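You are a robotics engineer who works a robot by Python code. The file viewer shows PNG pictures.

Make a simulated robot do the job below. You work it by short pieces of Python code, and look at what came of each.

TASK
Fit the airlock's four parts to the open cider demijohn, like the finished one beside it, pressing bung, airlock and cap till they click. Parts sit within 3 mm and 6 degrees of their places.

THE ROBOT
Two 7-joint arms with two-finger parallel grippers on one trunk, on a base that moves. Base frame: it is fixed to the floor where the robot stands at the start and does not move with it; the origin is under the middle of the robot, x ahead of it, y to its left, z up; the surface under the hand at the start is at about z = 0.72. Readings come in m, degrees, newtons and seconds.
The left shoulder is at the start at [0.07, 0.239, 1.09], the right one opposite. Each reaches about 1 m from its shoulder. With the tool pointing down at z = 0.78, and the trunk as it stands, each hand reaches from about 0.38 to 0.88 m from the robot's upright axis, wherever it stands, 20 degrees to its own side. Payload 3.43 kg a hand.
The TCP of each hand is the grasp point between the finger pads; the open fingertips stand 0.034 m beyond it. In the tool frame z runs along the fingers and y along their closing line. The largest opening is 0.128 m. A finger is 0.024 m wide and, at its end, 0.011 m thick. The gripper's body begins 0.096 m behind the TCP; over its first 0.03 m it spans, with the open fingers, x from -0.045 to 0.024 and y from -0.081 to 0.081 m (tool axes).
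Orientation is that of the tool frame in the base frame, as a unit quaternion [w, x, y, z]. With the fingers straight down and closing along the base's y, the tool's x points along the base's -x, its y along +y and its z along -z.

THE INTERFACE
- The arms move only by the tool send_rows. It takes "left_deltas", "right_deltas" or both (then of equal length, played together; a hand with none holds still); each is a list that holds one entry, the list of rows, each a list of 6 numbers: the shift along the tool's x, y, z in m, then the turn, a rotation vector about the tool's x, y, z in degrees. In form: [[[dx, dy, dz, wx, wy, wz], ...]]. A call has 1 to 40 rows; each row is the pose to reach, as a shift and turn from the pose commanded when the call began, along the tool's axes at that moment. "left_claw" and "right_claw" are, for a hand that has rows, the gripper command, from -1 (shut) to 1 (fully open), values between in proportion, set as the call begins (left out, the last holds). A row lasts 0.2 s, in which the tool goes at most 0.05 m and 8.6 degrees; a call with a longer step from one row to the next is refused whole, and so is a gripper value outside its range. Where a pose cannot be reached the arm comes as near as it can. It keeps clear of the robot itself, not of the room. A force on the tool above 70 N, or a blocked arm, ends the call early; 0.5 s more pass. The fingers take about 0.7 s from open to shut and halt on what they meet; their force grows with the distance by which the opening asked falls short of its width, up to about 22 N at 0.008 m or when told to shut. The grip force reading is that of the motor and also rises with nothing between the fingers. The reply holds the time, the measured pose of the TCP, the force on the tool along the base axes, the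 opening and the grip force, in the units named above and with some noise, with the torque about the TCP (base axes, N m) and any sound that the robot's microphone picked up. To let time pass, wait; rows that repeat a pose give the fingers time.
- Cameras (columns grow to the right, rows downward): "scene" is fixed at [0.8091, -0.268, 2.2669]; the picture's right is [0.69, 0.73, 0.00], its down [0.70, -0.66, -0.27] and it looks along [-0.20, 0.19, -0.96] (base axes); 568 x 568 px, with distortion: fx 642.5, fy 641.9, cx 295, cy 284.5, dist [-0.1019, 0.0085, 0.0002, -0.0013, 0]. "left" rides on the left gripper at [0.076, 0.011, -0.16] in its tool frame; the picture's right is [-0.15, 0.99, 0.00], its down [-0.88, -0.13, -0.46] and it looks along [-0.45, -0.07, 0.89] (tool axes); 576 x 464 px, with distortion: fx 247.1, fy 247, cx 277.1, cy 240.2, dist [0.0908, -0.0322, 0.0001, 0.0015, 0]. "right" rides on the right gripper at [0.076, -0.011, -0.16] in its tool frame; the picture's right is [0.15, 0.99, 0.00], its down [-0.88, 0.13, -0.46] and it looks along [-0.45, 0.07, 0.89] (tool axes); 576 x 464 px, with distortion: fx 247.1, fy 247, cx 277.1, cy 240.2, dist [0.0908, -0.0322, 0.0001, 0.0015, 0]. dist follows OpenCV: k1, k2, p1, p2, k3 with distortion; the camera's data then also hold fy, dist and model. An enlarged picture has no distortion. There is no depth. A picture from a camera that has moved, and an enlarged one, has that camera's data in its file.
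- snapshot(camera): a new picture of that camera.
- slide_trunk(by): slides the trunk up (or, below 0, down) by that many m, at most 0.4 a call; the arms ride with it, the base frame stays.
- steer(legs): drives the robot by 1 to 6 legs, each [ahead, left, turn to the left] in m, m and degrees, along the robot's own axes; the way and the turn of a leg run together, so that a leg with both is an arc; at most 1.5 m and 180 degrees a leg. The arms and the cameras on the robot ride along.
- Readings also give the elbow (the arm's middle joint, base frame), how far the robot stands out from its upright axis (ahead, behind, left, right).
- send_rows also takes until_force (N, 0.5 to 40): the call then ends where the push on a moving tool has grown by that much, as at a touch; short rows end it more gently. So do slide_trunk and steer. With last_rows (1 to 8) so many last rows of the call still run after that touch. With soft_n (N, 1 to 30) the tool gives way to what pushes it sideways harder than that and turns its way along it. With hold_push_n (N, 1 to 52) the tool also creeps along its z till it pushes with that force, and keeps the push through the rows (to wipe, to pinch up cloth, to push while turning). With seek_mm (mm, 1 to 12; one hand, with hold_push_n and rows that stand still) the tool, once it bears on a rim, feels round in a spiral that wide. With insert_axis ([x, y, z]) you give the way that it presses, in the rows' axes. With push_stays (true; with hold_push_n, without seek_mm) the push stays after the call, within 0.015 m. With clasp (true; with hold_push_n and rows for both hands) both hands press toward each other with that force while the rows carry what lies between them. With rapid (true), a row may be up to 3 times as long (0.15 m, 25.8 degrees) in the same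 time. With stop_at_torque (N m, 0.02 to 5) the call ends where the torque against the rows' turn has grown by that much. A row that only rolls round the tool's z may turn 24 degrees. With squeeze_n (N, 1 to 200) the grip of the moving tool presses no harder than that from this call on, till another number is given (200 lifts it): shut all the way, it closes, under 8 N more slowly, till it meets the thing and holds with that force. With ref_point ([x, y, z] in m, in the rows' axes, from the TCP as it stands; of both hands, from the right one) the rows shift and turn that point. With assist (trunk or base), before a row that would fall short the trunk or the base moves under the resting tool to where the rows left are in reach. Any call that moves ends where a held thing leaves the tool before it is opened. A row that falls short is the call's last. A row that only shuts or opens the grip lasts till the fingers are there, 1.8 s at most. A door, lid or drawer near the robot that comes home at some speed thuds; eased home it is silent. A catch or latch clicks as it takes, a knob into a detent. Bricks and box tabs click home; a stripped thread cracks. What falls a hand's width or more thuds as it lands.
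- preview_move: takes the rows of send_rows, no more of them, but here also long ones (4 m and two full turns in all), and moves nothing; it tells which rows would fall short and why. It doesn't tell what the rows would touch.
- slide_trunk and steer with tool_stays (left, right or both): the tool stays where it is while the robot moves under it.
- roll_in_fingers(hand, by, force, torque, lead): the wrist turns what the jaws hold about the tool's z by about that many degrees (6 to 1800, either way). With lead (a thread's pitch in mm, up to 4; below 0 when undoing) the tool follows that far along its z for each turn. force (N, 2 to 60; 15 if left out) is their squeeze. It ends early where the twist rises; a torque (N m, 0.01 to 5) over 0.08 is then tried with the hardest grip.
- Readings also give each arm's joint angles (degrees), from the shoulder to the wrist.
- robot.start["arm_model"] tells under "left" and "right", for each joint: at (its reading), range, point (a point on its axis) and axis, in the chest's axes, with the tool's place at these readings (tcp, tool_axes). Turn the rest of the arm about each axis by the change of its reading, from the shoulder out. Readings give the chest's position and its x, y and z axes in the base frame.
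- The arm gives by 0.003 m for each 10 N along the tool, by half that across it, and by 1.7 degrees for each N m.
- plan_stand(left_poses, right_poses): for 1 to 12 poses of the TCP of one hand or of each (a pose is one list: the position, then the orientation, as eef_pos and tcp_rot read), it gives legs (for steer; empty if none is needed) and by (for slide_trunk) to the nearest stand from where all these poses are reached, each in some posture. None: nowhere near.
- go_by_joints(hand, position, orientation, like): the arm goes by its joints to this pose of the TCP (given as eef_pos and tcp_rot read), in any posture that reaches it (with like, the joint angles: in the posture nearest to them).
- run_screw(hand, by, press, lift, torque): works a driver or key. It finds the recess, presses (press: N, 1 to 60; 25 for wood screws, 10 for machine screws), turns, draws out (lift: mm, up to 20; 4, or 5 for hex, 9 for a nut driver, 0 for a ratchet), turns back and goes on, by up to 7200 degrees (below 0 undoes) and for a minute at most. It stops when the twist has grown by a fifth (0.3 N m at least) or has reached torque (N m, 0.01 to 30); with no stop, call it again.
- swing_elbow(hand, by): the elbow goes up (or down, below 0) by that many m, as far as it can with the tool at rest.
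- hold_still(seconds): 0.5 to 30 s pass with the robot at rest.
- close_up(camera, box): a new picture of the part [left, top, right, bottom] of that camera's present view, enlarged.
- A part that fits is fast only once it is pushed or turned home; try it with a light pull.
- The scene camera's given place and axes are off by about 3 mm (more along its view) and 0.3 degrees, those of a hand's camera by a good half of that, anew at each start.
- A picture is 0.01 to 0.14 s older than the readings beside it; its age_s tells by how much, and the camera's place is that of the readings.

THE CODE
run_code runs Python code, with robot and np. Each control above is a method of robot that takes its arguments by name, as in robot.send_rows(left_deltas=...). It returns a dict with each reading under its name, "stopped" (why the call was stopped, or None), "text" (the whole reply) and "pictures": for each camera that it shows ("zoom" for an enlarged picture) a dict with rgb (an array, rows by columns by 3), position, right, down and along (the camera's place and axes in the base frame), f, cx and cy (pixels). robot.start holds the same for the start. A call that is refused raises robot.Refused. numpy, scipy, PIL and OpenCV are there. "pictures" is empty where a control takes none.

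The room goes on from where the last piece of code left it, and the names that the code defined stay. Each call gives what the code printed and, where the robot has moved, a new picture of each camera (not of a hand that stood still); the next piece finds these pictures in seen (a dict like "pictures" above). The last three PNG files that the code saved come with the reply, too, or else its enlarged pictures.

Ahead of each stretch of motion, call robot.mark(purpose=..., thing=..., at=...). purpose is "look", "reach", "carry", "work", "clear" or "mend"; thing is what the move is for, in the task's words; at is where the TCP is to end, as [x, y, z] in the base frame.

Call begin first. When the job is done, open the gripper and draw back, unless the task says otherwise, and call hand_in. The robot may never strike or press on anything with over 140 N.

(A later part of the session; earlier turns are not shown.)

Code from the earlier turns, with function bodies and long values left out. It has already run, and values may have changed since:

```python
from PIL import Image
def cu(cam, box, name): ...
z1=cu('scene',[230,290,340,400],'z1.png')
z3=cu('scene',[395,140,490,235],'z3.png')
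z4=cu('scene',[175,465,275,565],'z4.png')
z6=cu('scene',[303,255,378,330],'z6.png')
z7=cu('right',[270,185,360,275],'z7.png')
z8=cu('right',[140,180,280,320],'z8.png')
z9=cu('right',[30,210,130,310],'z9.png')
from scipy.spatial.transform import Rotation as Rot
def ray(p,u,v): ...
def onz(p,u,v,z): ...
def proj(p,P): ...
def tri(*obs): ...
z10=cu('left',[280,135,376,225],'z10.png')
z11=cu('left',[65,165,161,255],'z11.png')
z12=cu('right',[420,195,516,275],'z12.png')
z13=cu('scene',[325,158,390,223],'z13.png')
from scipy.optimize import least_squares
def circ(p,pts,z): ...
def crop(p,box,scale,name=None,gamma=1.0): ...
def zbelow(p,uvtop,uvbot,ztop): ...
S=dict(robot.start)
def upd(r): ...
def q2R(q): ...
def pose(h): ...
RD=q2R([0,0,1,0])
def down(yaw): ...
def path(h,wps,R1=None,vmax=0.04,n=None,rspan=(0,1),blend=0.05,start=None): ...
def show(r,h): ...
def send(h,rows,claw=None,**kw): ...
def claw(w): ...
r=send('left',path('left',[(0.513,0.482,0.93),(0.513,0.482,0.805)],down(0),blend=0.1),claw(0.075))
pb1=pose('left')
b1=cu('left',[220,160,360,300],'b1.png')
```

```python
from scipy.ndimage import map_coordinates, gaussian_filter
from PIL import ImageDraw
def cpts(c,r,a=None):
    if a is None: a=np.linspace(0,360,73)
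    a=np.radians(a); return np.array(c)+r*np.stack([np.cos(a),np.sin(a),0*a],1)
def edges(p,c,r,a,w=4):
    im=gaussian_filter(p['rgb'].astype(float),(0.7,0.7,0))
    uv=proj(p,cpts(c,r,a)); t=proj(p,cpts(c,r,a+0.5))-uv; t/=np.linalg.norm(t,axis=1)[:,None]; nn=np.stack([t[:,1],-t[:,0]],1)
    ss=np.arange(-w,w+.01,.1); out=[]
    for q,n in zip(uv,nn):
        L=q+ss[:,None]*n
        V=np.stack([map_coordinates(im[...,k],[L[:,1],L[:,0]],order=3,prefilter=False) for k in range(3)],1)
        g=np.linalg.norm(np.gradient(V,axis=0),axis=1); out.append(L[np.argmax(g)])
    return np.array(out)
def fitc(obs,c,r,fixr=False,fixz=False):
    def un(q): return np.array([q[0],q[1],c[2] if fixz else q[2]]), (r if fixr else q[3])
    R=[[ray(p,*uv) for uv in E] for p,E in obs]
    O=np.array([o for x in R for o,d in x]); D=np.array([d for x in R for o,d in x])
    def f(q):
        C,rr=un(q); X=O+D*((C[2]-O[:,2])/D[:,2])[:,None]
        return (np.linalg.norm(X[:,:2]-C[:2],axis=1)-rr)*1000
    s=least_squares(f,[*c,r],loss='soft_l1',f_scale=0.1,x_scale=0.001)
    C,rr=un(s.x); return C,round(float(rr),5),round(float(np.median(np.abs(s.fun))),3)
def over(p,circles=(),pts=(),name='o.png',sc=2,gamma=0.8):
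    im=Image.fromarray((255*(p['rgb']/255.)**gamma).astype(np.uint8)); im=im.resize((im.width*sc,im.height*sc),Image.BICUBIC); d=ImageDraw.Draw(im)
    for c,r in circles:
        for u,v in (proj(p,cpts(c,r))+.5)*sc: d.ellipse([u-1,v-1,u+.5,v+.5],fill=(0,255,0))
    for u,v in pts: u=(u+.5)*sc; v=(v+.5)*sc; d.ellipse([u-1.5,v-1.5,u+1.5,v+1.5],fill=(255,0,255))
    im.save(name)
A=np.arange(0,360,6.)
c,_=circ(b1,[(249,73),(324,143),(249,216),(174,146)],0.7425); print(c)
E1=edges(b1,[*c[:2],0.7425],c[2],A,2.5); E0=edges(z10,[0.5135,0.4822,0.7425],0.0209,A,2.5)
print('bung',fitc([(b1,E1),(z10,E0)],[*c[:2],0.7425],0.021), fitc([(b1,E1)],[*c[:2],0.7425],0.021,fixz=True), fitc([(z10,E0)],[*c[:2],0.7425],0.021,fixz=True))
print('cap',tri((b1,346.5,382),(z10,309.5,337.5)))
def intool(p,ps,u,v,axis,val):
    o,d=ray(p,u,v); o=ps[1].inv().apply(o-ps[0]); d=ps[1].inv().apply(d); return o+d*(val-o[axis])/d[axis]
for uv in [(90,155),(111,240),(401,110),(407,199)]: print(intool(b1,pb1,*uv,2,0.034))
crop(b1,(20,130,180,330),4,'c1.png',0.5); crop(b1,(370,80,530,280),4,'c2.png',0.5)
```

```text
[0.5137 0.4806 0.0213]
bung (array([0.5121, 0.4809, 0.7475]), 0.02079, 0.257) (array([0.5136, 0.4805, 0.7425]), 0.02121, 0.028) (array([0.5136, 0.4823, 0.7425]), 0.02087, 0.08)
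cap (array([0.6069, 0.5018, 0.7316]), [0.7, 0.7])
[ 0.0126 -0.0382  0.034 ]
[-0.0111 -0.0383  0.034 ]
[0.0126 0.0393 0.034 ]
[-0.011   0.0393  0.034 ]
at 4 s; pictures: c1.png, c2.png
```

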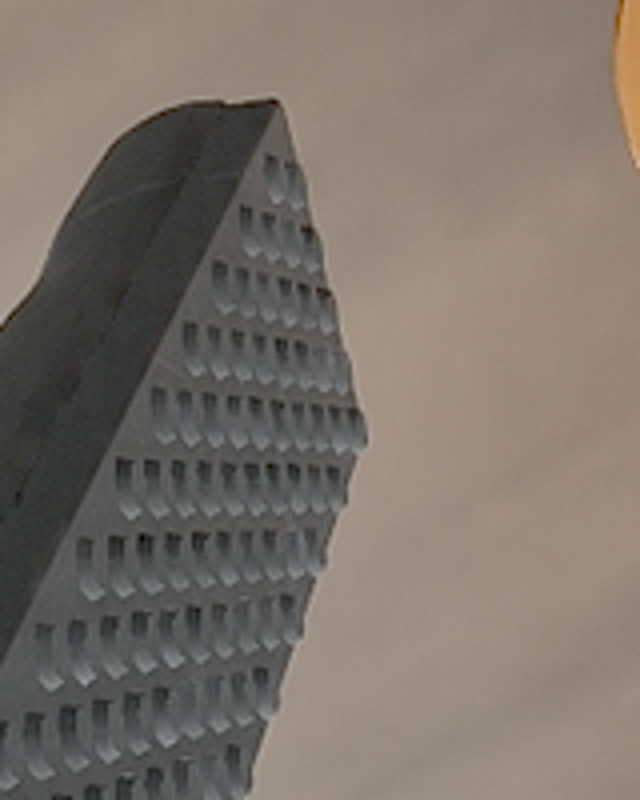

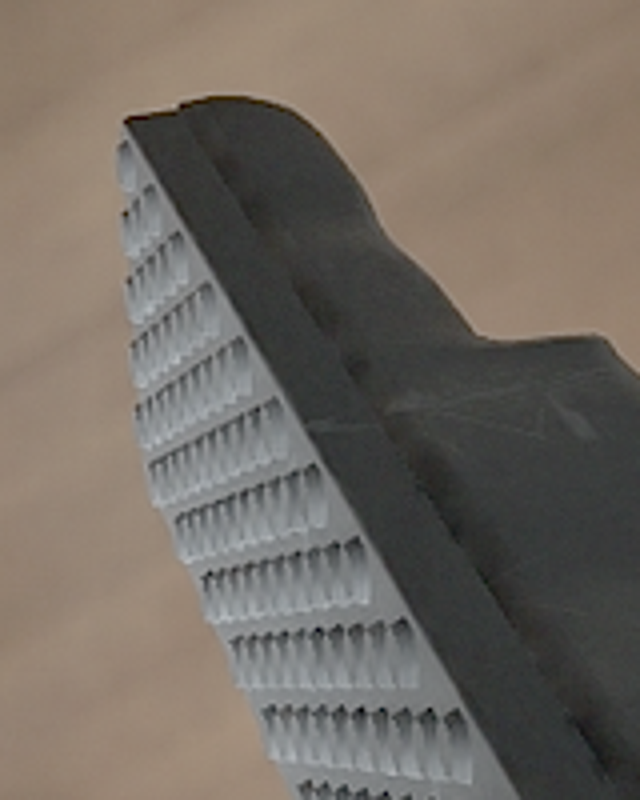

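```python
from scipy import ndimage as ni
def dots(p,uv,rad):
    im=p['rgb'].astype(float)[...,0]; yy,xx=np.mgrid[:im.shape[0],:im.shape[1]]
    bg=ni.median_filter(im,11); d=np.clip(bg-im,0,None)*(((xx-uv[0])**2+(yy-uv[1])**2)<rad**2)
    L,n=ni.label(d>0.25*d.max()); C=np.array(ni.center_of_mass(d,L,range(1,n+1)))[:,::-1]
    return C
def cen(p,pts,z):
    c,_=circ(p,pts,z); return tuple(proj(p,[c[0],c[1],z])[0]),c
OBS=[]
for p,cam,uv,rad in [(b1,'L',(346.5,382),41),(z10,'L',(309.5,337.5),35),(z12,'R',(343,328),36),(z3,'S',(371,322),33)]:
    C=dots(p,uv,rad); u,c=cen(p,C,0.729); print(len(C),u,c)
    if len(C)!=12: u=uv
    OBS.append(('cap',cam,p,u))
OBS+=[('bung','L',b1,cen(b1,E1,0.745)[0]),('bung','L',z10,cen(z10,E0,0.745)[0]),('bung','S',z3,(192,195)),('bung','R',z12,(340+518/5-.5,50+430/5-.5))]
OBS+=[('neck','S',z13,(284,266.5)),('neck','L',z11,cen(z11,[(149,207),(176,156),(280,329),(200,295),(235,138),(360,265)],1.004)[0]),('neck','R',z12,cen(z12,[(358,275),(290,229),(159,335),(230,393),(330,345)],1.004)[0])]
OBS+=[('air','S',z6,(279,216.5)),('air','R',z7,cen(z7,[(301,231),(348,270),(301,315),(254,273)],.825)[0]),('air','L',z11,cen(z11,[(264,343),(330,401),(371,368),(280,380)],.825)[0])]
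OBS+=[('float','S',z4,(274,105)),('float','R',z9,(330,181))]
for i,(a,b) in enumerate([((211,165),(328,123)),((383,229),(355,240)),((320,395),(229,273)),((146,330),(196,159))]):
    OBS+=[('b%d'%i,'S',z6,a),('b%d'%i,'R',z7,b)]
FIX=[]  # known points
def fing(p,ps,cam,w,uvs):
    for uv,(sx,sy) in zip(uvs,[(1,-1),(-1,-1),(1,1),(-1,1)]):
        if uv is not None: FIX.append((ps[0]+ps[1].apply([0.012*sx,sy*(w/2+0.001),0.034]),cam,p,uv))
fing(b1,pb1,'L',0.0749,[(89.3,154.5),(111,240),(400.5,109.5),(407,199)])
pr0=(np.array(robot.start['right_eef_pos']),q2R(robot.start['right_tcp_rot']))
fing(z7,pr0,'R',0.128,[None,None,(494,142),(456,269)]); fing(z8,pr0,'R',0.128,[(243,35),(245,126),None,None])
def corr(p,e):
    M=np.stack([p['right'],p['down'],p['along']],1); q=dict(p)
    M2=M@Rot.from_rotvec(e[3:]).as_matrix()
    q['position']=np.array(p['position'])+M@e[:3]; q['right'],q['down'],q['along']=M2.T; return q
def bundle():
    names=sorted({o[0] for o in OBS}); X0=[tri(*[(p,*uv) for n,c,p,uv in OBS if n==k])[0] for k in names]
    cams='LRS'; sg=np.array([[.0017]*3+[.003]*3]*2+[[.003,.003,.005]+[.0052]*3])
    def f(x):
        E=x[:18].reshape(3,6); X=x[18:].reshape(-1,3); res=list((E/sg).ravel())
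        for n,c,p,uv in OBS:
            o,d=ray(corr(p,E[cams.index(c)]),*uv); v=X[names.index(n)]-o; res+=list((v-d*(v@d))/(0.0002+(0.0008 if c!='S' else 0.0002)*np.linalg.norm(v)))
        for P,c,p,uv in FIX:
            o,d=ray(corr(p,E[cams.index(c)]),*uv); v=P-o; res+=list((v-d*(v@d))/0.0005)
        return np.array(res)
    s=least_squares(f,np.r_[np.zeros(18),np.ravel(X0)],x_scale=0.001,loss='soft_l1')
    sd=np.sqrt(np.diag(np.linalg.inv(s.jac.T@s.jac)))
    E=s.x[:18].reshape(3,6); X=dict(zip(names,s.x[18:].reshape(-1,3)))
    print('cost',s.cost); print(np.c_[E[:,:3]*1000,np.degrees(E[:,3:])])
    for k,e in zip(names,sd[18:].reshape(-1,3)): print(k,X[k],e)
    return dict(zip(cams,E)),X
CE,X=bundle()
```

```text
12 (np.float64(345.96826002525194), np.float64(382.23862123609115)) [0.6084 0.501  0.0122]
12 (np.float64(308.00262352917315), np.float64(337.53025796769555)) [0.608  0.5023 0.0121]
12 (np.float64(342.7389663223066), np.float64(328.08195657242595)) [0.6038 0.4995 0.012 ]
12 (np.float64(371.5980696405227), np.float64(321.2678738488805)) [0.6072 0.5097 0.0121]
cost 6.139239836761097
[[ 0.218   1.1511  0.6452  0.1245 -0.1466  0.0455]
 [ 0.9334  1.0053 -1.1829 -0.2248 -0.0491  0.0638]
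 [ 1.1695 -0.1381  3.9374 -0.0176 -0.2484  0.4198]]
air [0.5815 0.0841 0.8263] [0.0008 0.0008 0.0014]
b0 [0.5421 0.0985 0.7523] [0.0009 0.0009 0.0024]
b1 [0.596  0.1235 0.7523] [0.0009 0.001  0.0023]
b2 [0.621  0.0696 0.7526] [0.001  0.0009 0.0023]
b3 [0.5671 0.0442 0.7528] [0.001  0.0009 0.0024]
bung [0.5127 0.4804 0.7477] [0.0008 0.0005 0.0018]
cap [0.6068 0.5004 0.732 ] [0.001  0.0006 0.0017]
float [ 0.7212 -0.4224  0.755 ] [0.0019 0.0019 0.0027]
neck [0.4864 0.2171 1.004 ] [0.0006 0.0006 0.0009]
at 4 s; pictures: none, as the robot has not moved
```

```python
r=send('left',path('left',[(0.5127,0.4804,0.7705)],down(0),n=4))
r=send('left',[[0]*6],-1)
pb2=pose('left')
b2=cu('left',[230,165,326,245],'b2.png')
b3=cu('right',[455,180,535,245],'b3.png')
b4=cu('scene',[395,135,465,205],'b4.png')
```

```text
t 5.1 stopped None
  left eef_pos [0.5122, 0.4806, 0.7703]
  left tcp_rot [-0.001, -0.001, 1.0, -0.001]
  left wrist_force [0.8, 0.0, 0.4]
  left torque [-0.01, 0.04, 0.02]
  left grip_width 0.0749
  left grip_force 0.1
  left elbow [0.2673, 0.5991, 1.2138]
  left joint angles [-50.2, 121.2, 19.4, 108.4, 100.5, -51.5, 33.7]
  | left joints allow a turn about the tool's z of: [200.0, -160.0]
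  | trunk travel left (down, up): [-0.57, 0.37]
  | chest position: [0.0036, 0.0015, 1.0894]
t 5.9 stopped None
  left eef_pos [0.5121, 0.4806, 0.7704]
  left tcp_rot [0.001, -0.001, 1.0, 0.0]
  left wrist_force [-0.2, -0.9, -0.1]
  left torque [-0.01, -0.01, 0.03]
  left grip_width 0.041
  left grip_force 21.4
  left elbow [0.2682, 0.5993, 1.215]
  left joint angles [-50.1, 121.3, 19.2, 108.6, 100.1, -51.4, 34.0]
  | left joints allow a turn about the tool's z of: [200.0, -160.0]
  | trunk travel left (down, up): [-0.57, 0.37]
  | chest position: [0.0037, 0.0014, 1.0894]
at 6 s; pictures: scene, left, b2.png, b3.png, b4.png
```

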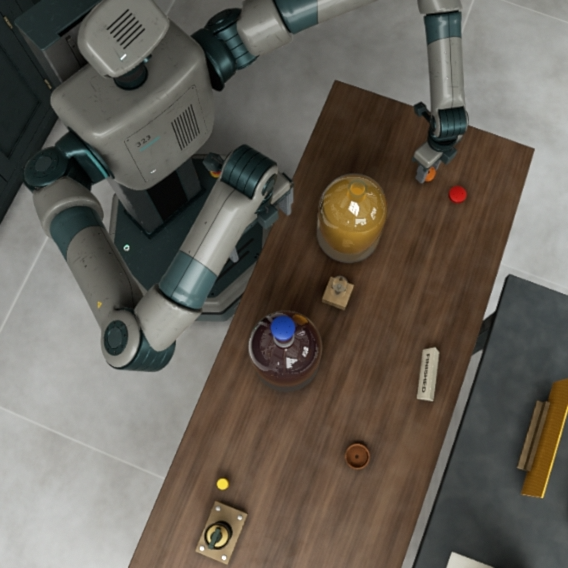

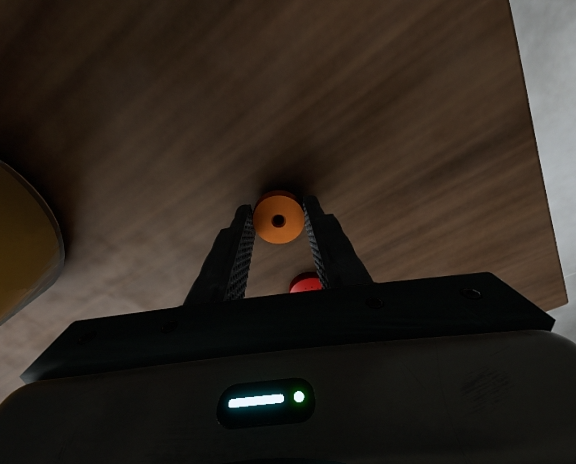

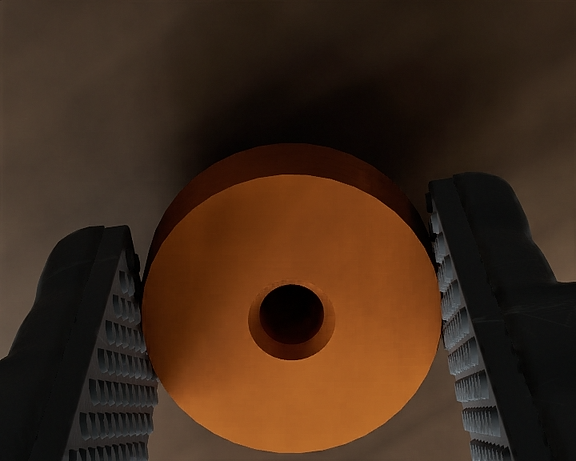

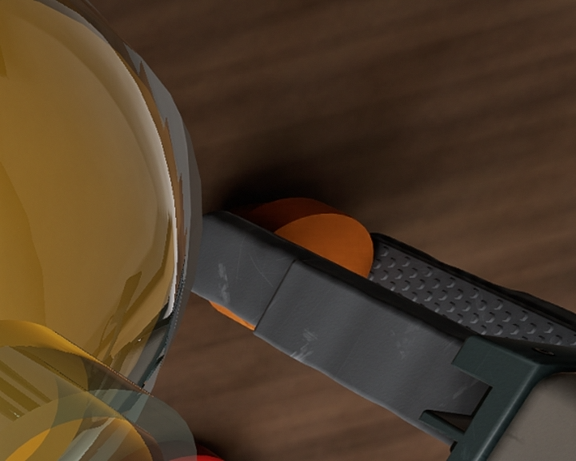

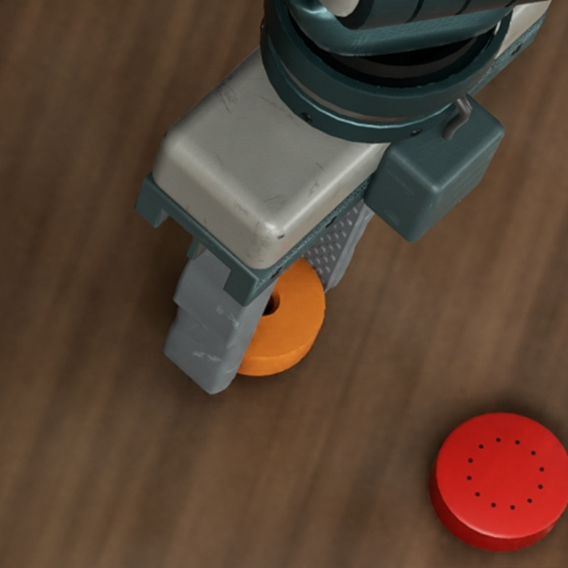

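```python
def C(p,cam): return corr(p,CE[cam])
def totool(P,ps): return ps[1].inv().apply(np.array(P)-ps[0])
q=C(b2,'L'); c,_=circ(q,[(292,175),(443,310),(292,453),(142,315)],0.748); E2=edges(q,[*c[:2],0.748],c[2],A,3)
print(fitc([(C(b1,'L'),E1)],X['bung'],0.021,fixz=True)); f=fitc([(q,E2)],X['bung'],0.021,fixz=True); print(f,totool(f[0],pb2))
robot.mark(purpose='carry',thing='bung',at=[0.4864,0.2171,1.06])
r=send('left',path('left',[(0.511,0.47,1.11),(0.4864,0.2171,1.10)],down(0),blend=0.2,vmax=0.046))
pb3=pose('left')
n1=cu('left',[230,165,326,245],'n1.png')
n2=cu('right',[420,205,540,305],'n2.png')
```

```text
(array([0.5125, 0.4803, 0.7477]), 0.02069, 0.028)
(array([0.5118, 0.4814, 0.7477]), 0.02057, 0.018) [0.0003 0.0008 0.0227]
t 10.1 stopped None
  left eef_pos [0.484, 0.2158, 1.0998]
  left tcp_rot [-0.002, 0.003, 1.0, 0.001]
  left wrist_force [-0.4, 0.8, -0.7]
  left torque [0.04, 0.03, -0.01]
  left grip_width 0.041
  left grip_force 21.4
  left elbow [0.2869, 0.4918, 1.3608]
  left joint angles [-35.7, 140.4, 57.9, 113.4, 129.1, -82.5, 58.9]
  | left joints allow a turn about the tool's z of: [240.0, -120.0]
  | trunk travel left (down, up): [-0.57, 0.37]
  | chest position: [0.0045, 0.0004, 1.0898]
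at 10 s; pictures: scene, left, n1.png, n2.png
```

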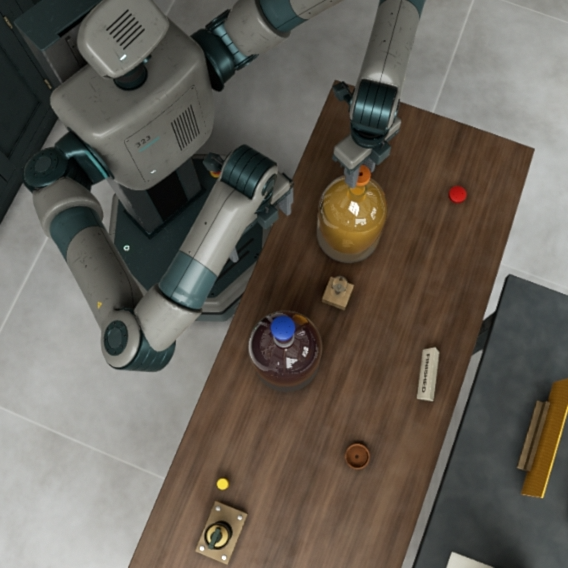

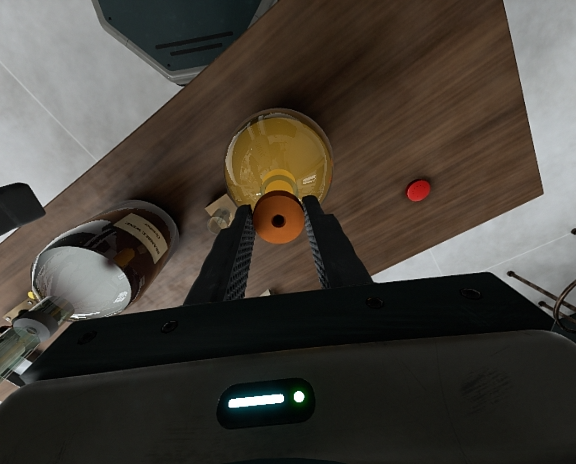

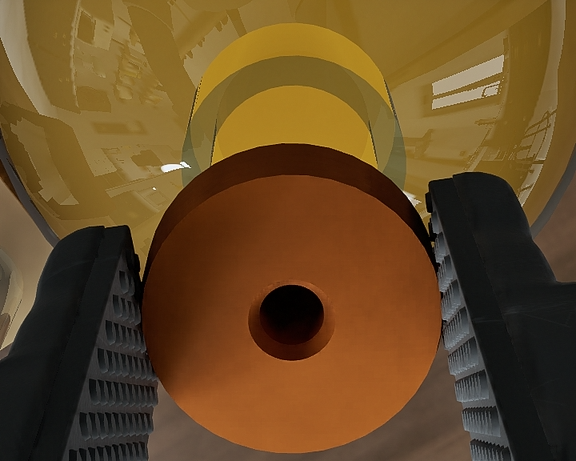

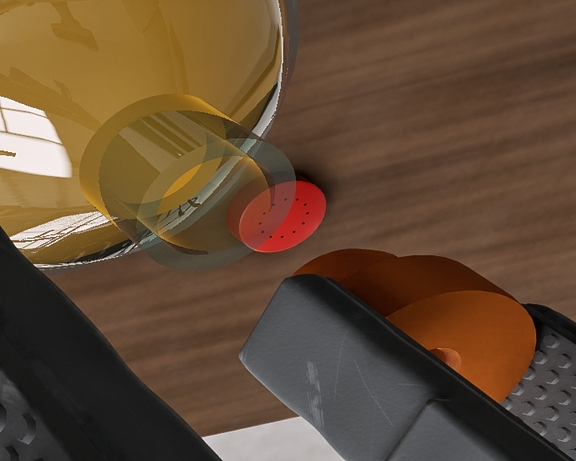

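```python
q=C(n1,'L')
c,_=circ(q,[(293,56),(185,160),(405,155),(220,87),(370,90)],1.004); print(c)
Aa=np.arange(100,262,4.)
Eo=edges(q,[*c[:2],1.004],c[2],Aa,4); print('outer',fitc([(q,Eo)],[*c[:2],1.004],0.0206,fixz=True))
Ei=edges(q,[*c[:2],1.004],0.0153,np.arange(112,250,4.),4); print('inner',fitc([(q,Ei)],[*c[:2],1.004],0.0153,fixz=True))
zt=pb3[0][2]-0.0227
E3=edges(q,pb3[0]+pb3[1].apply([0.0003,0.0008,0.0227]),0.02057,A,6); f=fitc([(q,E3)],[0.484,0.216,zt],0.0206,fixz=True); print('bung',f,totool(f[0],pb3))
print(n1['position'],pb3[0]+pb3[1].apply([0.076,0.011,-0.16]), b2['position']-pb2[0])
B=f[0]
over(C(n2,'R'),[(B,0.0206),(B-[0,0,0.014],0.0206),(B-[0,0,0.030],0.0145),(X['neck'],0.0206)],name='o1.png')
f1=cu('left',[0,290,110,400],'f1.png')
f2=cu('left',[175,180,271,260],'f2.png')
```

```text
[0.4862 0.2174 0.02  ]
outer (array([0.4862, 0.2173, 1.004 ]), 0.02052, 0.031)
inner (array([0.4861, 0.2172, 1.004 ]), 0.01519, 0.016)
bung (array([0.4837, 0.2166, 1.0771]), 0.0208, 0.467) [0.0002 0.0007 0.0227]
[0.4113 0.2273 1.2583] [0.4087 0.2269 1.2601] [-0.0765  0.0113  0.1594]
at 10 s; pictures: o1.png, f1.png, f2.png
```

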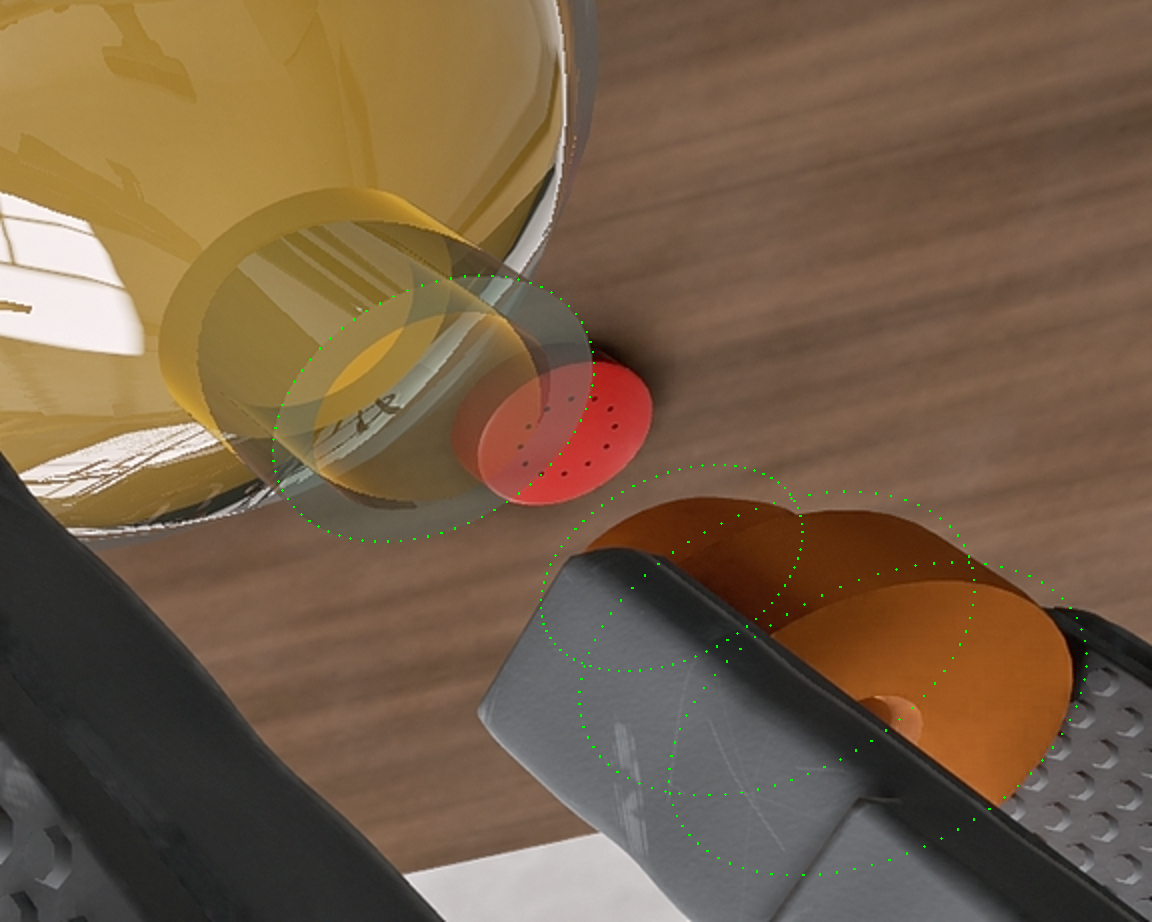

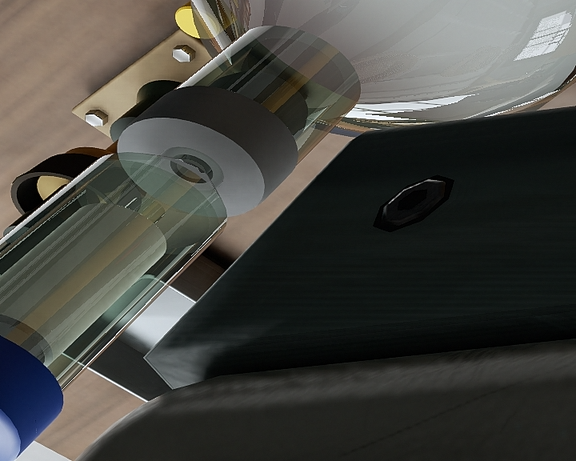

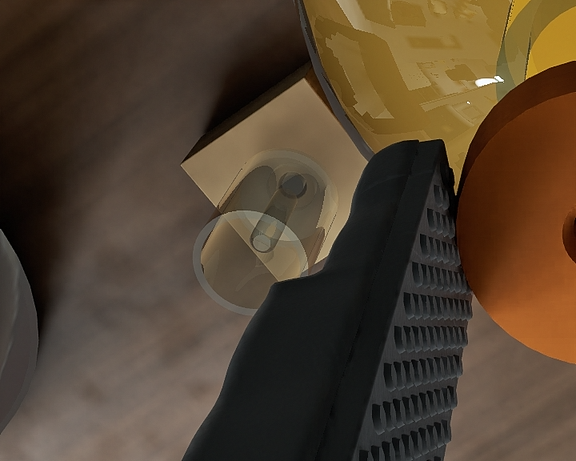

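```python
r=robot.snapshot(camera='left'); print(r.keys(), r['text'])
TC={}
for h in ('left','right'):
    p=robot.start['pictures'][h]; p0=np.array(robot.start[h+'_eef_pos']); R0=q2R(robot.start[h+'_tcp_rot'])
    M=Rot.from_matrix(np.stack([p['right'],p['down'],p['along']],1))
    TC[h]=(R0.inv().apply(p['position']-p0), R0.inv()*M); print(TC[h][0],TC[h][1].as_matrix().T)
def ppose(p,h):
    M=Rot.from_matrix(np.stack([p['right'],p['down'],p['along']],1)); R=M*TC[h][1].inv()
    return np.array(p['position'])-R.apply(TC[h][0]),R
def pose(h):
    L=[ppose(robot.snapshot(camera=h)['pictures'][h],h) for i in range(1)]
    return L[0]
for p in (b1,b2,n1,f1,f2):
    a=ppose(p,'left'); print(a[0],(a[1]*RD.inv()).as_rotvec(degrees=True))
a=pose('left'); print(a[0],(a[1]*RD.inv()).as_rotvec(degrees=True))
pb3=ppose(n1,'left'); q=C(n1,'L')
B=pb3[0]+pb3[1].apply([0.0003,0.0008,0.0227])
E3=edges(q,B,0.02057,A,4); f=fitc([(q,E3)],B,0.0206,fixz=True); print('bung',f,totool(f[0],pb3)); B=f[0]
over(C(n2,'R'),[(B,0.0206),(B-[0,0,0.014],0.0206),(B-[0,0,0.028],0.0135),(X['neck'],0.0206)],name='o1.png')
```

```text
dict_keys(['stopped', 'text', 'taken', 'pictures']) taken
[ 0.075   0.0117 -0.1586] [[-0.1474  0.9891 -0.0004]
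 [-0.8798 -0.1313 -0.457 ]
 [-0.452  -0.067   0.8895]]
[ 0.0766 -0.0116 -0.1586] [[ 0.1462  0.9893 -0.0013]
 [-0.8803  0.1295 -0.4565]
 [-0.4514  0.0679  0.8897]]
[0.5122 0.4796 0.8068] [-0.1138  0.1333  0.0251]
[0.5106 0.48   0.7712] [-0.0461 -0.0018  0.014 ]
[0.4852 0.2152 1.0992] [ 0.0494  0.3569 -0.3947]
[0.4852 0.2152 1.0992] [ 0.0494  0.3569 -0.3947]
[0.4852 0.2152 1.0992] [ 0.0494  0.3569 -0.3947]
[0.4852 0.2152 1.0992] [ 0.0494  0.3569 -0.3947]
bung (array([0.4851, 0.216 , 1.0765]), 0.02068, 0.198) [-0.0001  0.0008  0.0227]
at 10 s; pictures: o1.png
```

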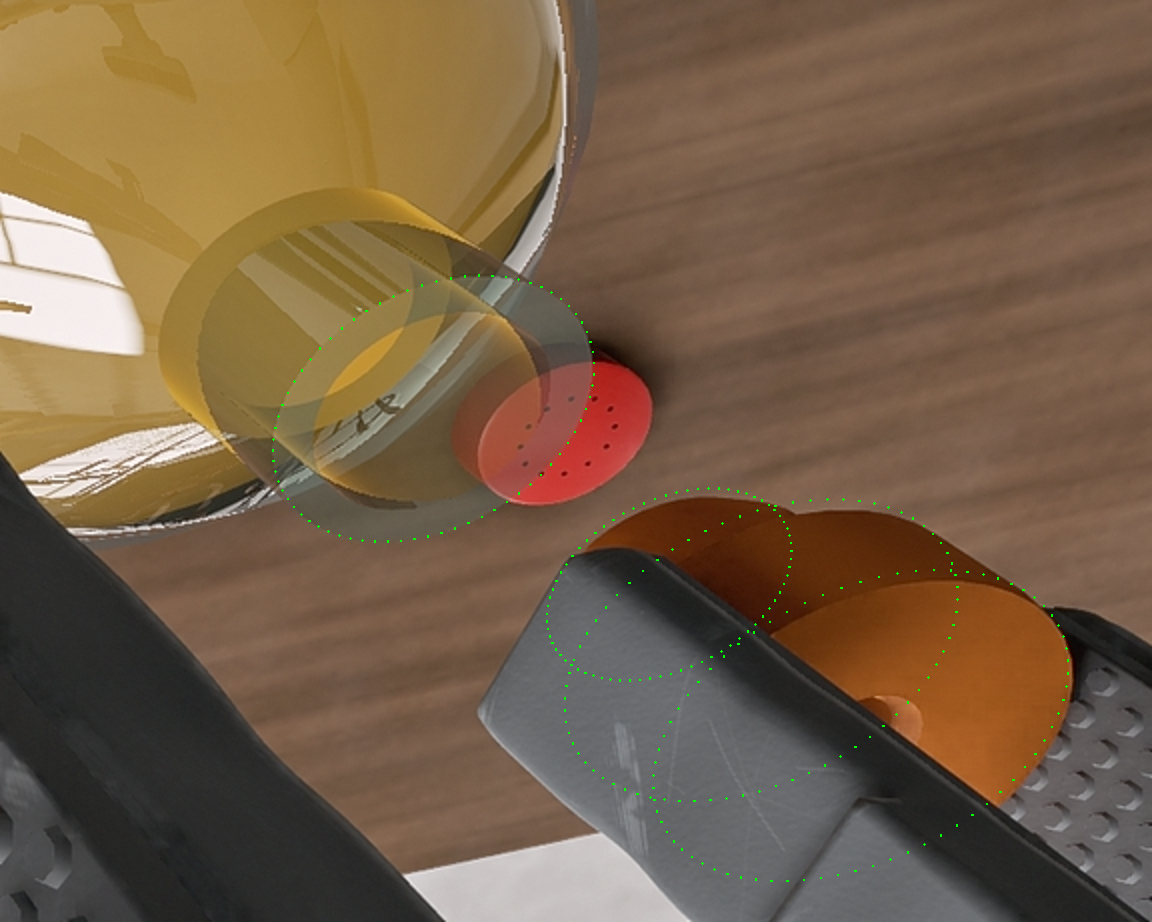

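```python
TC['left']=(np.array([0.076,0.011,-0.16]),TC['left'][1]); TC['right']=(np.array([0.076,-0.011,-0.16]),TC['right'][1])
def pp(h):
    a=pose(h); print(h,'pose',a[0],(a[1]*RD.inv()).as_rotvec(degrees=True)); return a
bt=totool([0.5118,0.4814,0.7477],ppose(b2,'left')); print(bt)
NECK=np.array([0.4862,0.2173,1.004])
a=pp('left')
tg=NECK+[0,0,0.029+0.006]-down(0).apply(bt); print(tg)
r=send('left',path('left',[tg],down(0),n=5))
a=pp('left'); B=a[0]+a[1].apply(bt); print('bung top',B)
n3=cu('right',[420,205,516,285],'n3.png')
over(C(n3,'R'),[(B,0.0206),(B-[0,0,0.014],0.0206),(NECK,0.0206),(NECK,0.0152)],name='o1.png')
```

```text
[-0.0002  0.0006  0.0221]
left pose [0.4862 0.2159 1.0978] [ 0.0494  0.3569 -0.3947]
[0.486  0.2167 1.0611]
t 11.4 stopped None
  left eef_pos [0.485, 0.2168, 1.0647]
  left tcp_rot [0.004, -0.002, 1.0, 0.0]
  left wrist_force [0.0, 0.1, -0.9]
  left torque [-0.01, -0.01, 0.0]
  left grip_width 0.041
  left grip_force 21.7
  left elbow [0.2946, 0.4941, 1.3556]
  left joint angles [-37.3, 139.9, 55.7, 117.3, 125.6, -77.8, 61.4]
  | left joints allow a turn about the tool's z of: [240.0, -120.0]
  | trunk travel left (down, up): [-0.57, 0.37]
  | chest position: [0.0046, 0.0004, 1.0898]
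left pose [0.4863 0.2179 1.0621] [ 0.024  -0.3635  0.2155]
bung top [0.4866 0.2185 1.04  ]
at 11 s; pictures: scene, left, n3.png, o1.png
```

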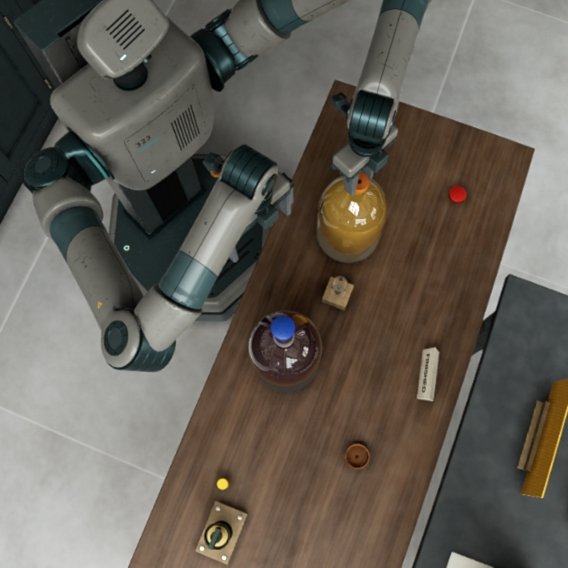

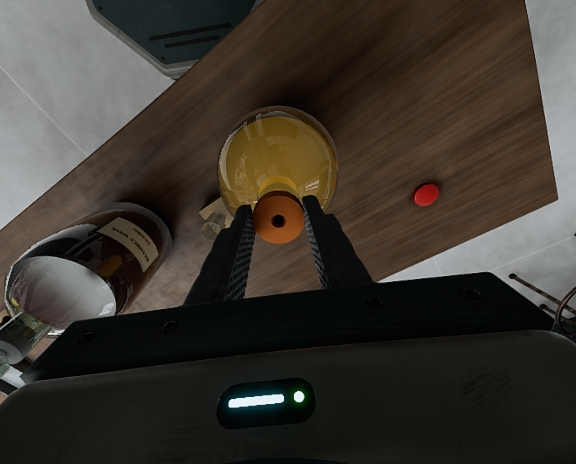

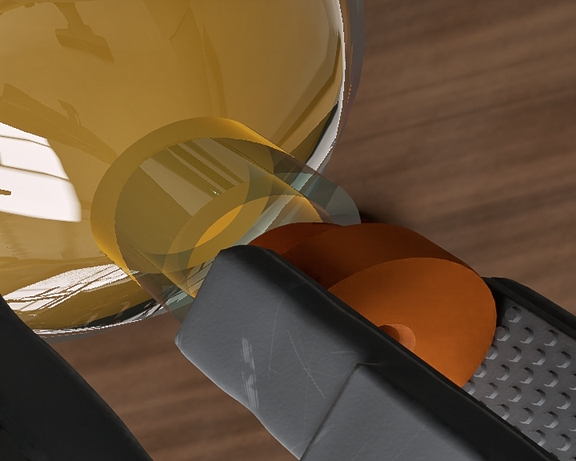

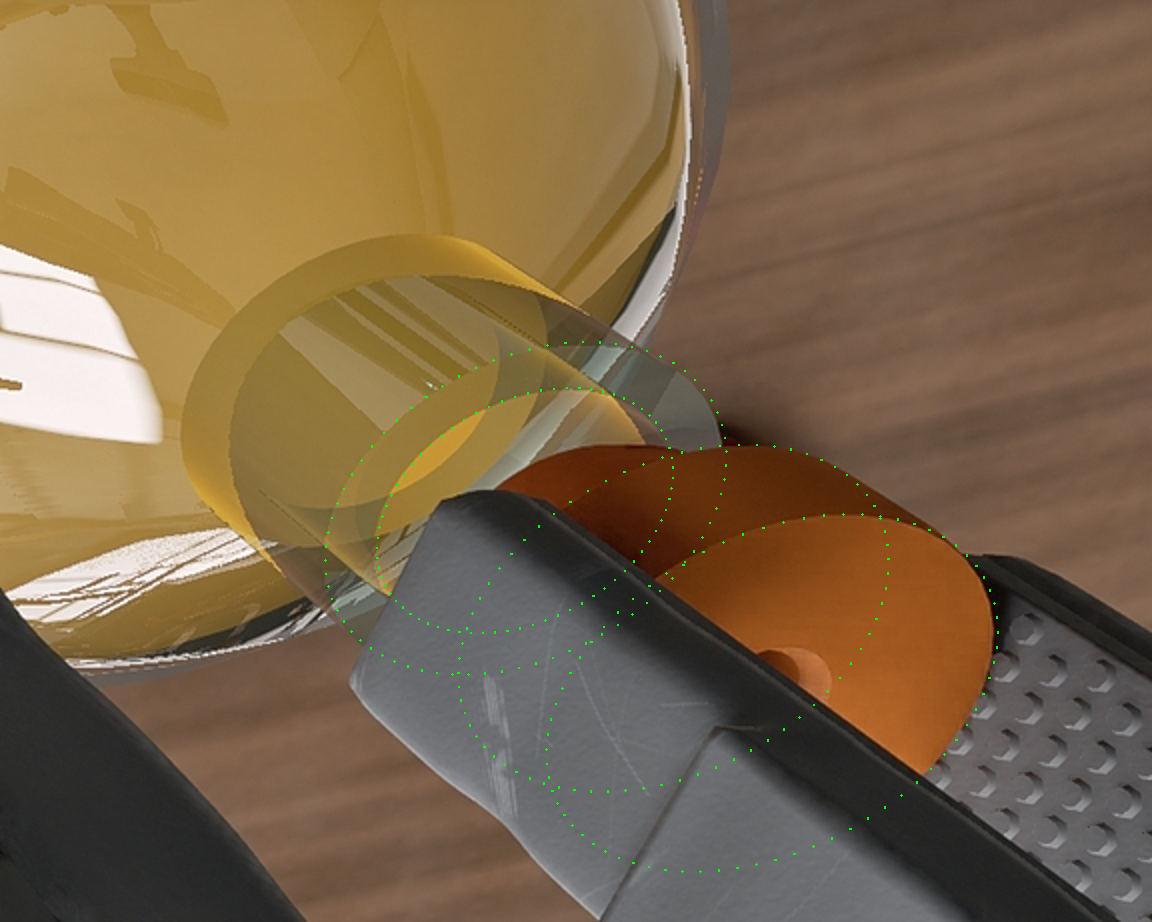

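```python
def downrows(h,dxy,depth,step=0.003,first=0.002):
    R=pose(h)[1]; zs=list(np.arange(first,depth,step))+[depth]
    return [[float(x) for x in np.r_[R.inv().apply([dxy[0],dxy[1],-z]),0,0,0]] for z in zs]
robot.mark(purpose='work',thing='bung',at=[0.486,0.2167,1.040])
r=send('left',downrows('left',(-0.0005,-0.0011),0.028),until_force=10)
a=pp('left'); B=a[0]+a[1].apply(bt); print('bung top',B)
n4=cu('right',[420,205,516,285],'n4.png')
```

```text
t 14.2 stopped stopped in row 10 (left hand): the force on the tool changed by as much as was asked; the commanded pose now lies on the row's line, as far along as the tool got
  left eef_pos [0.485, 0.2178, 1.0407]
  left tcp_rot [0.004, -0.002, 1.0, 0.0]
  left wrist_force [0.0, 0.8, 0.6]
  left torque [0.03, -0.02, 0.05]
  left grip_width 0.041
  left grip_force 21.4
  left elbow [0.3007, 0.499, 1.3463]
  left joint angles [-39.3, 139.6, 55.0, 119.2, 122.9, -75.5, 63.0]
  | left joints allow a turn about the tool's z of: [240.0, -110.0]
  | trunk travel left (down, up): [-0.57, 0.37]
  | chest position: [0.0042, 0.0004, 1.0902]
  | heard: snap
  | stopped in row 10 (left hand): the force on the tool changed by as much as was asked; the commanded pose now lies on the row's line, as far along as the tool got
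left pose [0.4861 0.2173 1.039 ] [-0.0308 -0.4047  0.2606]
bung top [0.4864 0.2179 1.0169]
at 14 s; pictures: scene, left, n4.png
```

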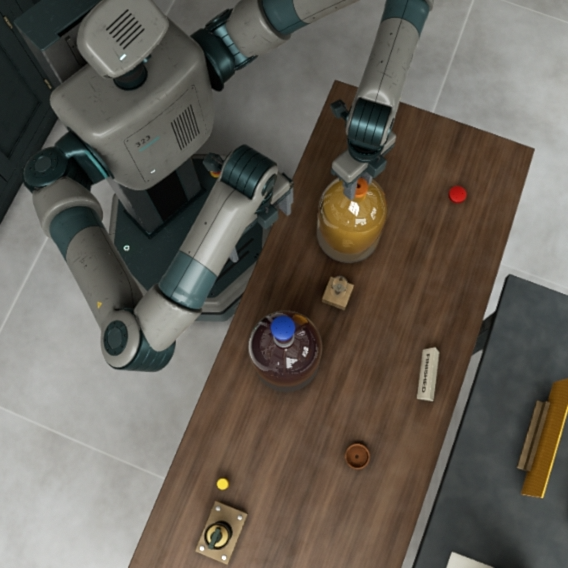

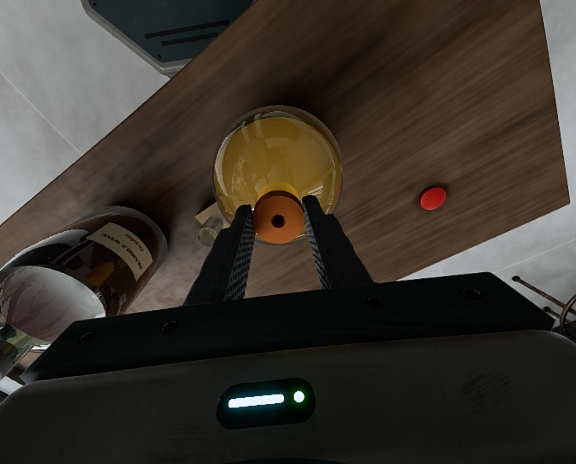

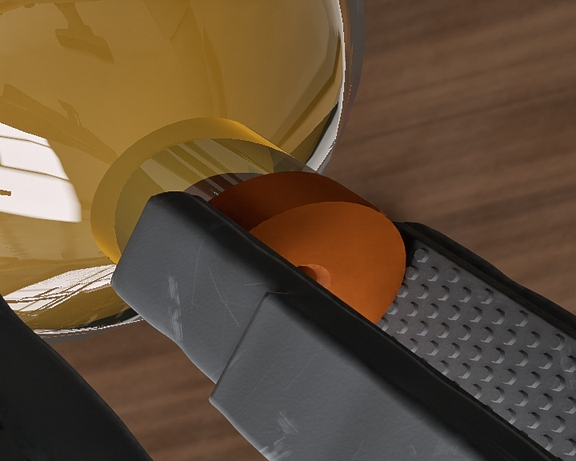

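```python
r=send('left',[[0,0,-z,0,0,0] for z in (0.0007,0.0014,0.0021,0.0028)],until_force=4)
a=pp('left')
n5=cu('right',[420,205,516,285],'n5.png')
over(C(n5,'R'),[(NECK+[0,0,0.014],0.0206),(NECK,0.0206)],name='o1.png')
print(np.abs(n5['rgb'].astype(float)-n4['rgb']).mean())
```

```text
t 15.6 stopped stopped in row 4 (left hand): the force on the tool changed by as much as was asked; the commanded pose now lies on the row's line, as far along as the tool got
  left eef_pos [0.485, 0.2178, 1.0407]
  left tcp_rot [0.004, -0.002, 1.0, 0.0]
  left wrist_force [1.8, 1.7, 0.4]
  left torque [0.02, -0.03, 0.02]
  left grip_width 0.041
  left grip_force 21.7
  left elbow [0.3016, 0.4965, 1.3461]
  left joint angles [-39.2, 139.7, 54.9, 119.3, 123.0, -75.4, 63.1]
  | left joints allow a turn about the tool's z of: [240.0, -110.0]
  | trunk travel left (down, up): [-0.57, 0.37]
  | chest position: [0.0042, 0.0016, 1.0894]
  | stopped in row 4 (left hand): the force on the tool changed by as much as was asked; the commanded pose now lies on the row's line, as far along as the tool got
left pose [0.4861 0.2172 1.0391] [-0.0259 -0.4306  0.2594]
5.3259118663131675
at 16 s; pictures: scene, n5.png, o1.png
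```

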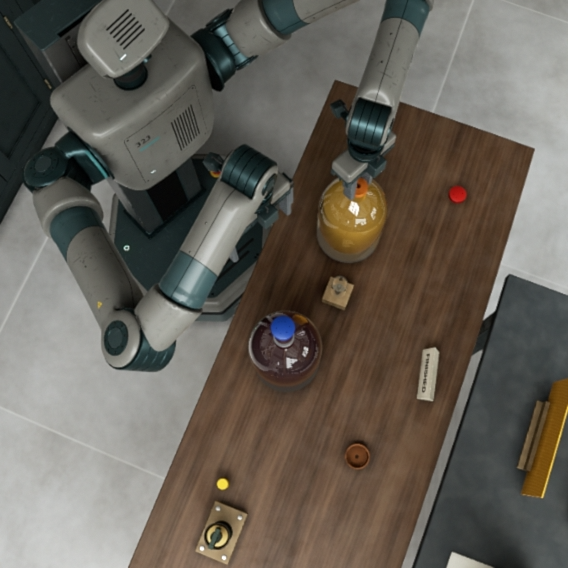

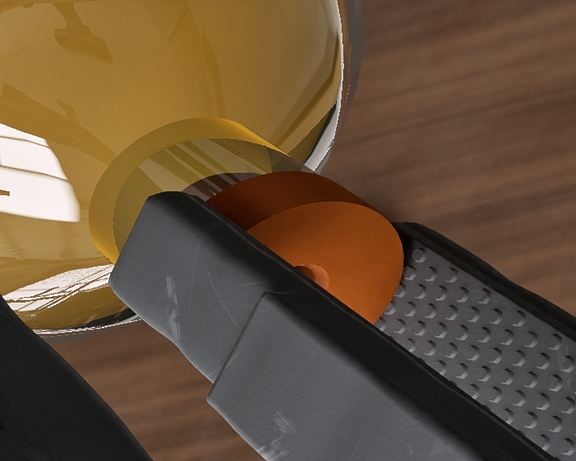

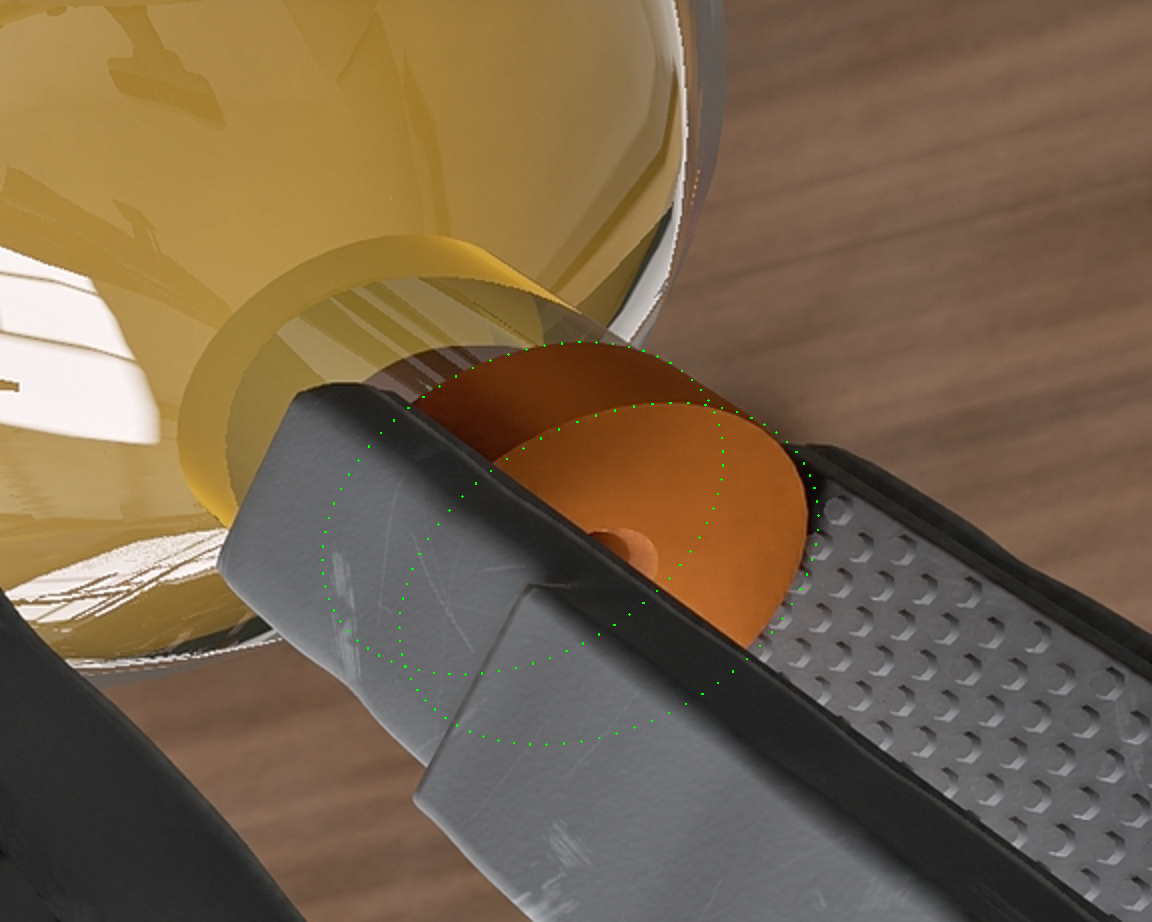

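```python
AM=robot.start['arm_model']
def fk(h,qd):
    m=AM[h]; R=Rot.identity(); t=np.zeros(3); P=[]
    for i in range(7):
        p=np.array(m['point'][i]); P.append(R.apply(p)+t)
        Ri=Rot.from_rotvec(np.array(m['axis'][i])*np.radians(qd[i]-m['at'][i]))
        t=R.apply(p-Ri.apply(p))+t; R=R*Ri
    CA=Rot.from_matrix(np.array(S['chest axes']).T); cp=np.array(S['chest position'])
    tcp=CA.apply(R.apply(m['tcp'])+t)+cp
    return tcp, CA*R*Rot.from_matrix(np.array(m['tool_axes']).T), CA.apply(P)+cp
def simik(h,qd,targets):
    qd=np.array(qd,float); lim=np.array(AM[h]['range'])
    for p,R in targets:
        for it in range(60):
            t,Rr,_=fk(h,qd); e=np.r_[p-t,(R*Rr.inv()).as_rotvec()*.3]
            if np.linalg.norm(e)<1e-4: break
            J=np.stack([np.r_[(f:=fk(h,qd+0.01*np.eye(7)[i]))[0]-t,(f[1]*Rr.inv()).as_rotvec()*.3]/0.01 for i in range(7)],1)
            qd=np.clip(qd+np.linalg.pinv(J)@(e*min(1,0.02/np.linalg.norm(e))),lim[:,0],lim[:,1])
    return qd
def segd(P,a,b):
    t=np.clip((P-a)@(b-a)/((b-a)@(b-a)),0,1); return np.linalg.norm(P-a-t*(b-a))
print(fk('left',S['left_joint angles'])[0],fk('left',S['left_joint angles'])[2][3])
for h in ('left','right'):
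    qd=simik(h,S[h+'_joint angles'],[(np.array([0.5815,0.084,1.08]),down(-18)),(np.array([0.5815,0.084,0.825]),down(-18))])
    P=fk(h,qd)[2]; print(h,qd.round(0),'elbow',P[3],'wrist',P[5],'to bung',segd(np.array([.486,.217,1.018]),P[4],P[5]),'to blue cap',segd(np.array([.611,-.118,1.10]),P[4],P[5]))
print(robot.preview_move(left_deltas=[path('left',[(0.486,0.217,1.10),(0.5815,0.084,1.10),(0.5815,0.084,0.825)],down(-18))])['text'])
q=C(f2,'L'); OBS.append(('air','L',f2,cen(f2,[(193,260),(245,210),(307,265),(248,314),(210,222)],.826)[0]))
OBS.append(('neck','L',n1,tuple(proj(C(n1,'L'),NECK)[0])))
OBS.append(('b3','L',f2,(181,165)))
CE2,X2=bundle()
```

```text
[0.4812 0.2158 1.0423] [0.3023 0.4962 1.3446]
left [-66. 147.  60. 105. 102. -64.  57.] elbow [0.4193 0.4491 1.2273] wrist [0.5901 0.1774 1.1206] to bung 0.14548464913422246 to blue cap 0.29687970536781666
right [ 83.   5. -84.  86. -98.  95. -81.] elbow [ 0.4968 -0.2425  1.0377] wrist [0.5815 0.084  1.061 ] to bung 0.16927674764092193 to blue cap 0.08196569239101124
left hand would fall short: row 7, 8, 9, 10, 11, 12, 13, 14, 15, 16, 17, 18 (row 7: joint 2 at its end (1 is at the shoulder); short by 0.024 m and 1.0 degrees; another posture of the arm reaches the last pose; with assist the robot looks for a place from which the rows are in reach)
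cost 9.73773307233295
[[ 0.1492  1.0147  0.6729  0.0722 -0.1373  0.0466]
 [ 0.8606  1.4783 -1.1531 -0.0842 -0.0267  0.1646]
 [ 1.079   0.0784  4.0541  0.0089 -0.2556  0.4984]]
air [0.5809 0.0843 0.8259] [0.0008 0.0006 0.0014]
b0 [0.5416 0.0987 0.7517] [0.0009 0.0008 0.0024]
b1 [0.5955 0.1237 0.7516] [0.0009 0.0009 0.0022]
b2 [0.6204 0.0697 0.7518] [0.001  0.0009 0.0022]
b3 [0.5663 0.0447 0.751 ] [0.0009 0.0007 0.0019]
bung [0.5127 0.4803 0.748 ] [0.0007 0.0005 0.0017]
cap [0.6069 0.5003 0.7321] [0.001  0.0006 0.0016]
float [ 0.72   -0.4226  0.7537] [0.0018 0.0018 0.0027]
neck [0.4864 0.2172 1.0042] [0.0005 0.0004 0.0009]
at 16 s; pictures: scene
```

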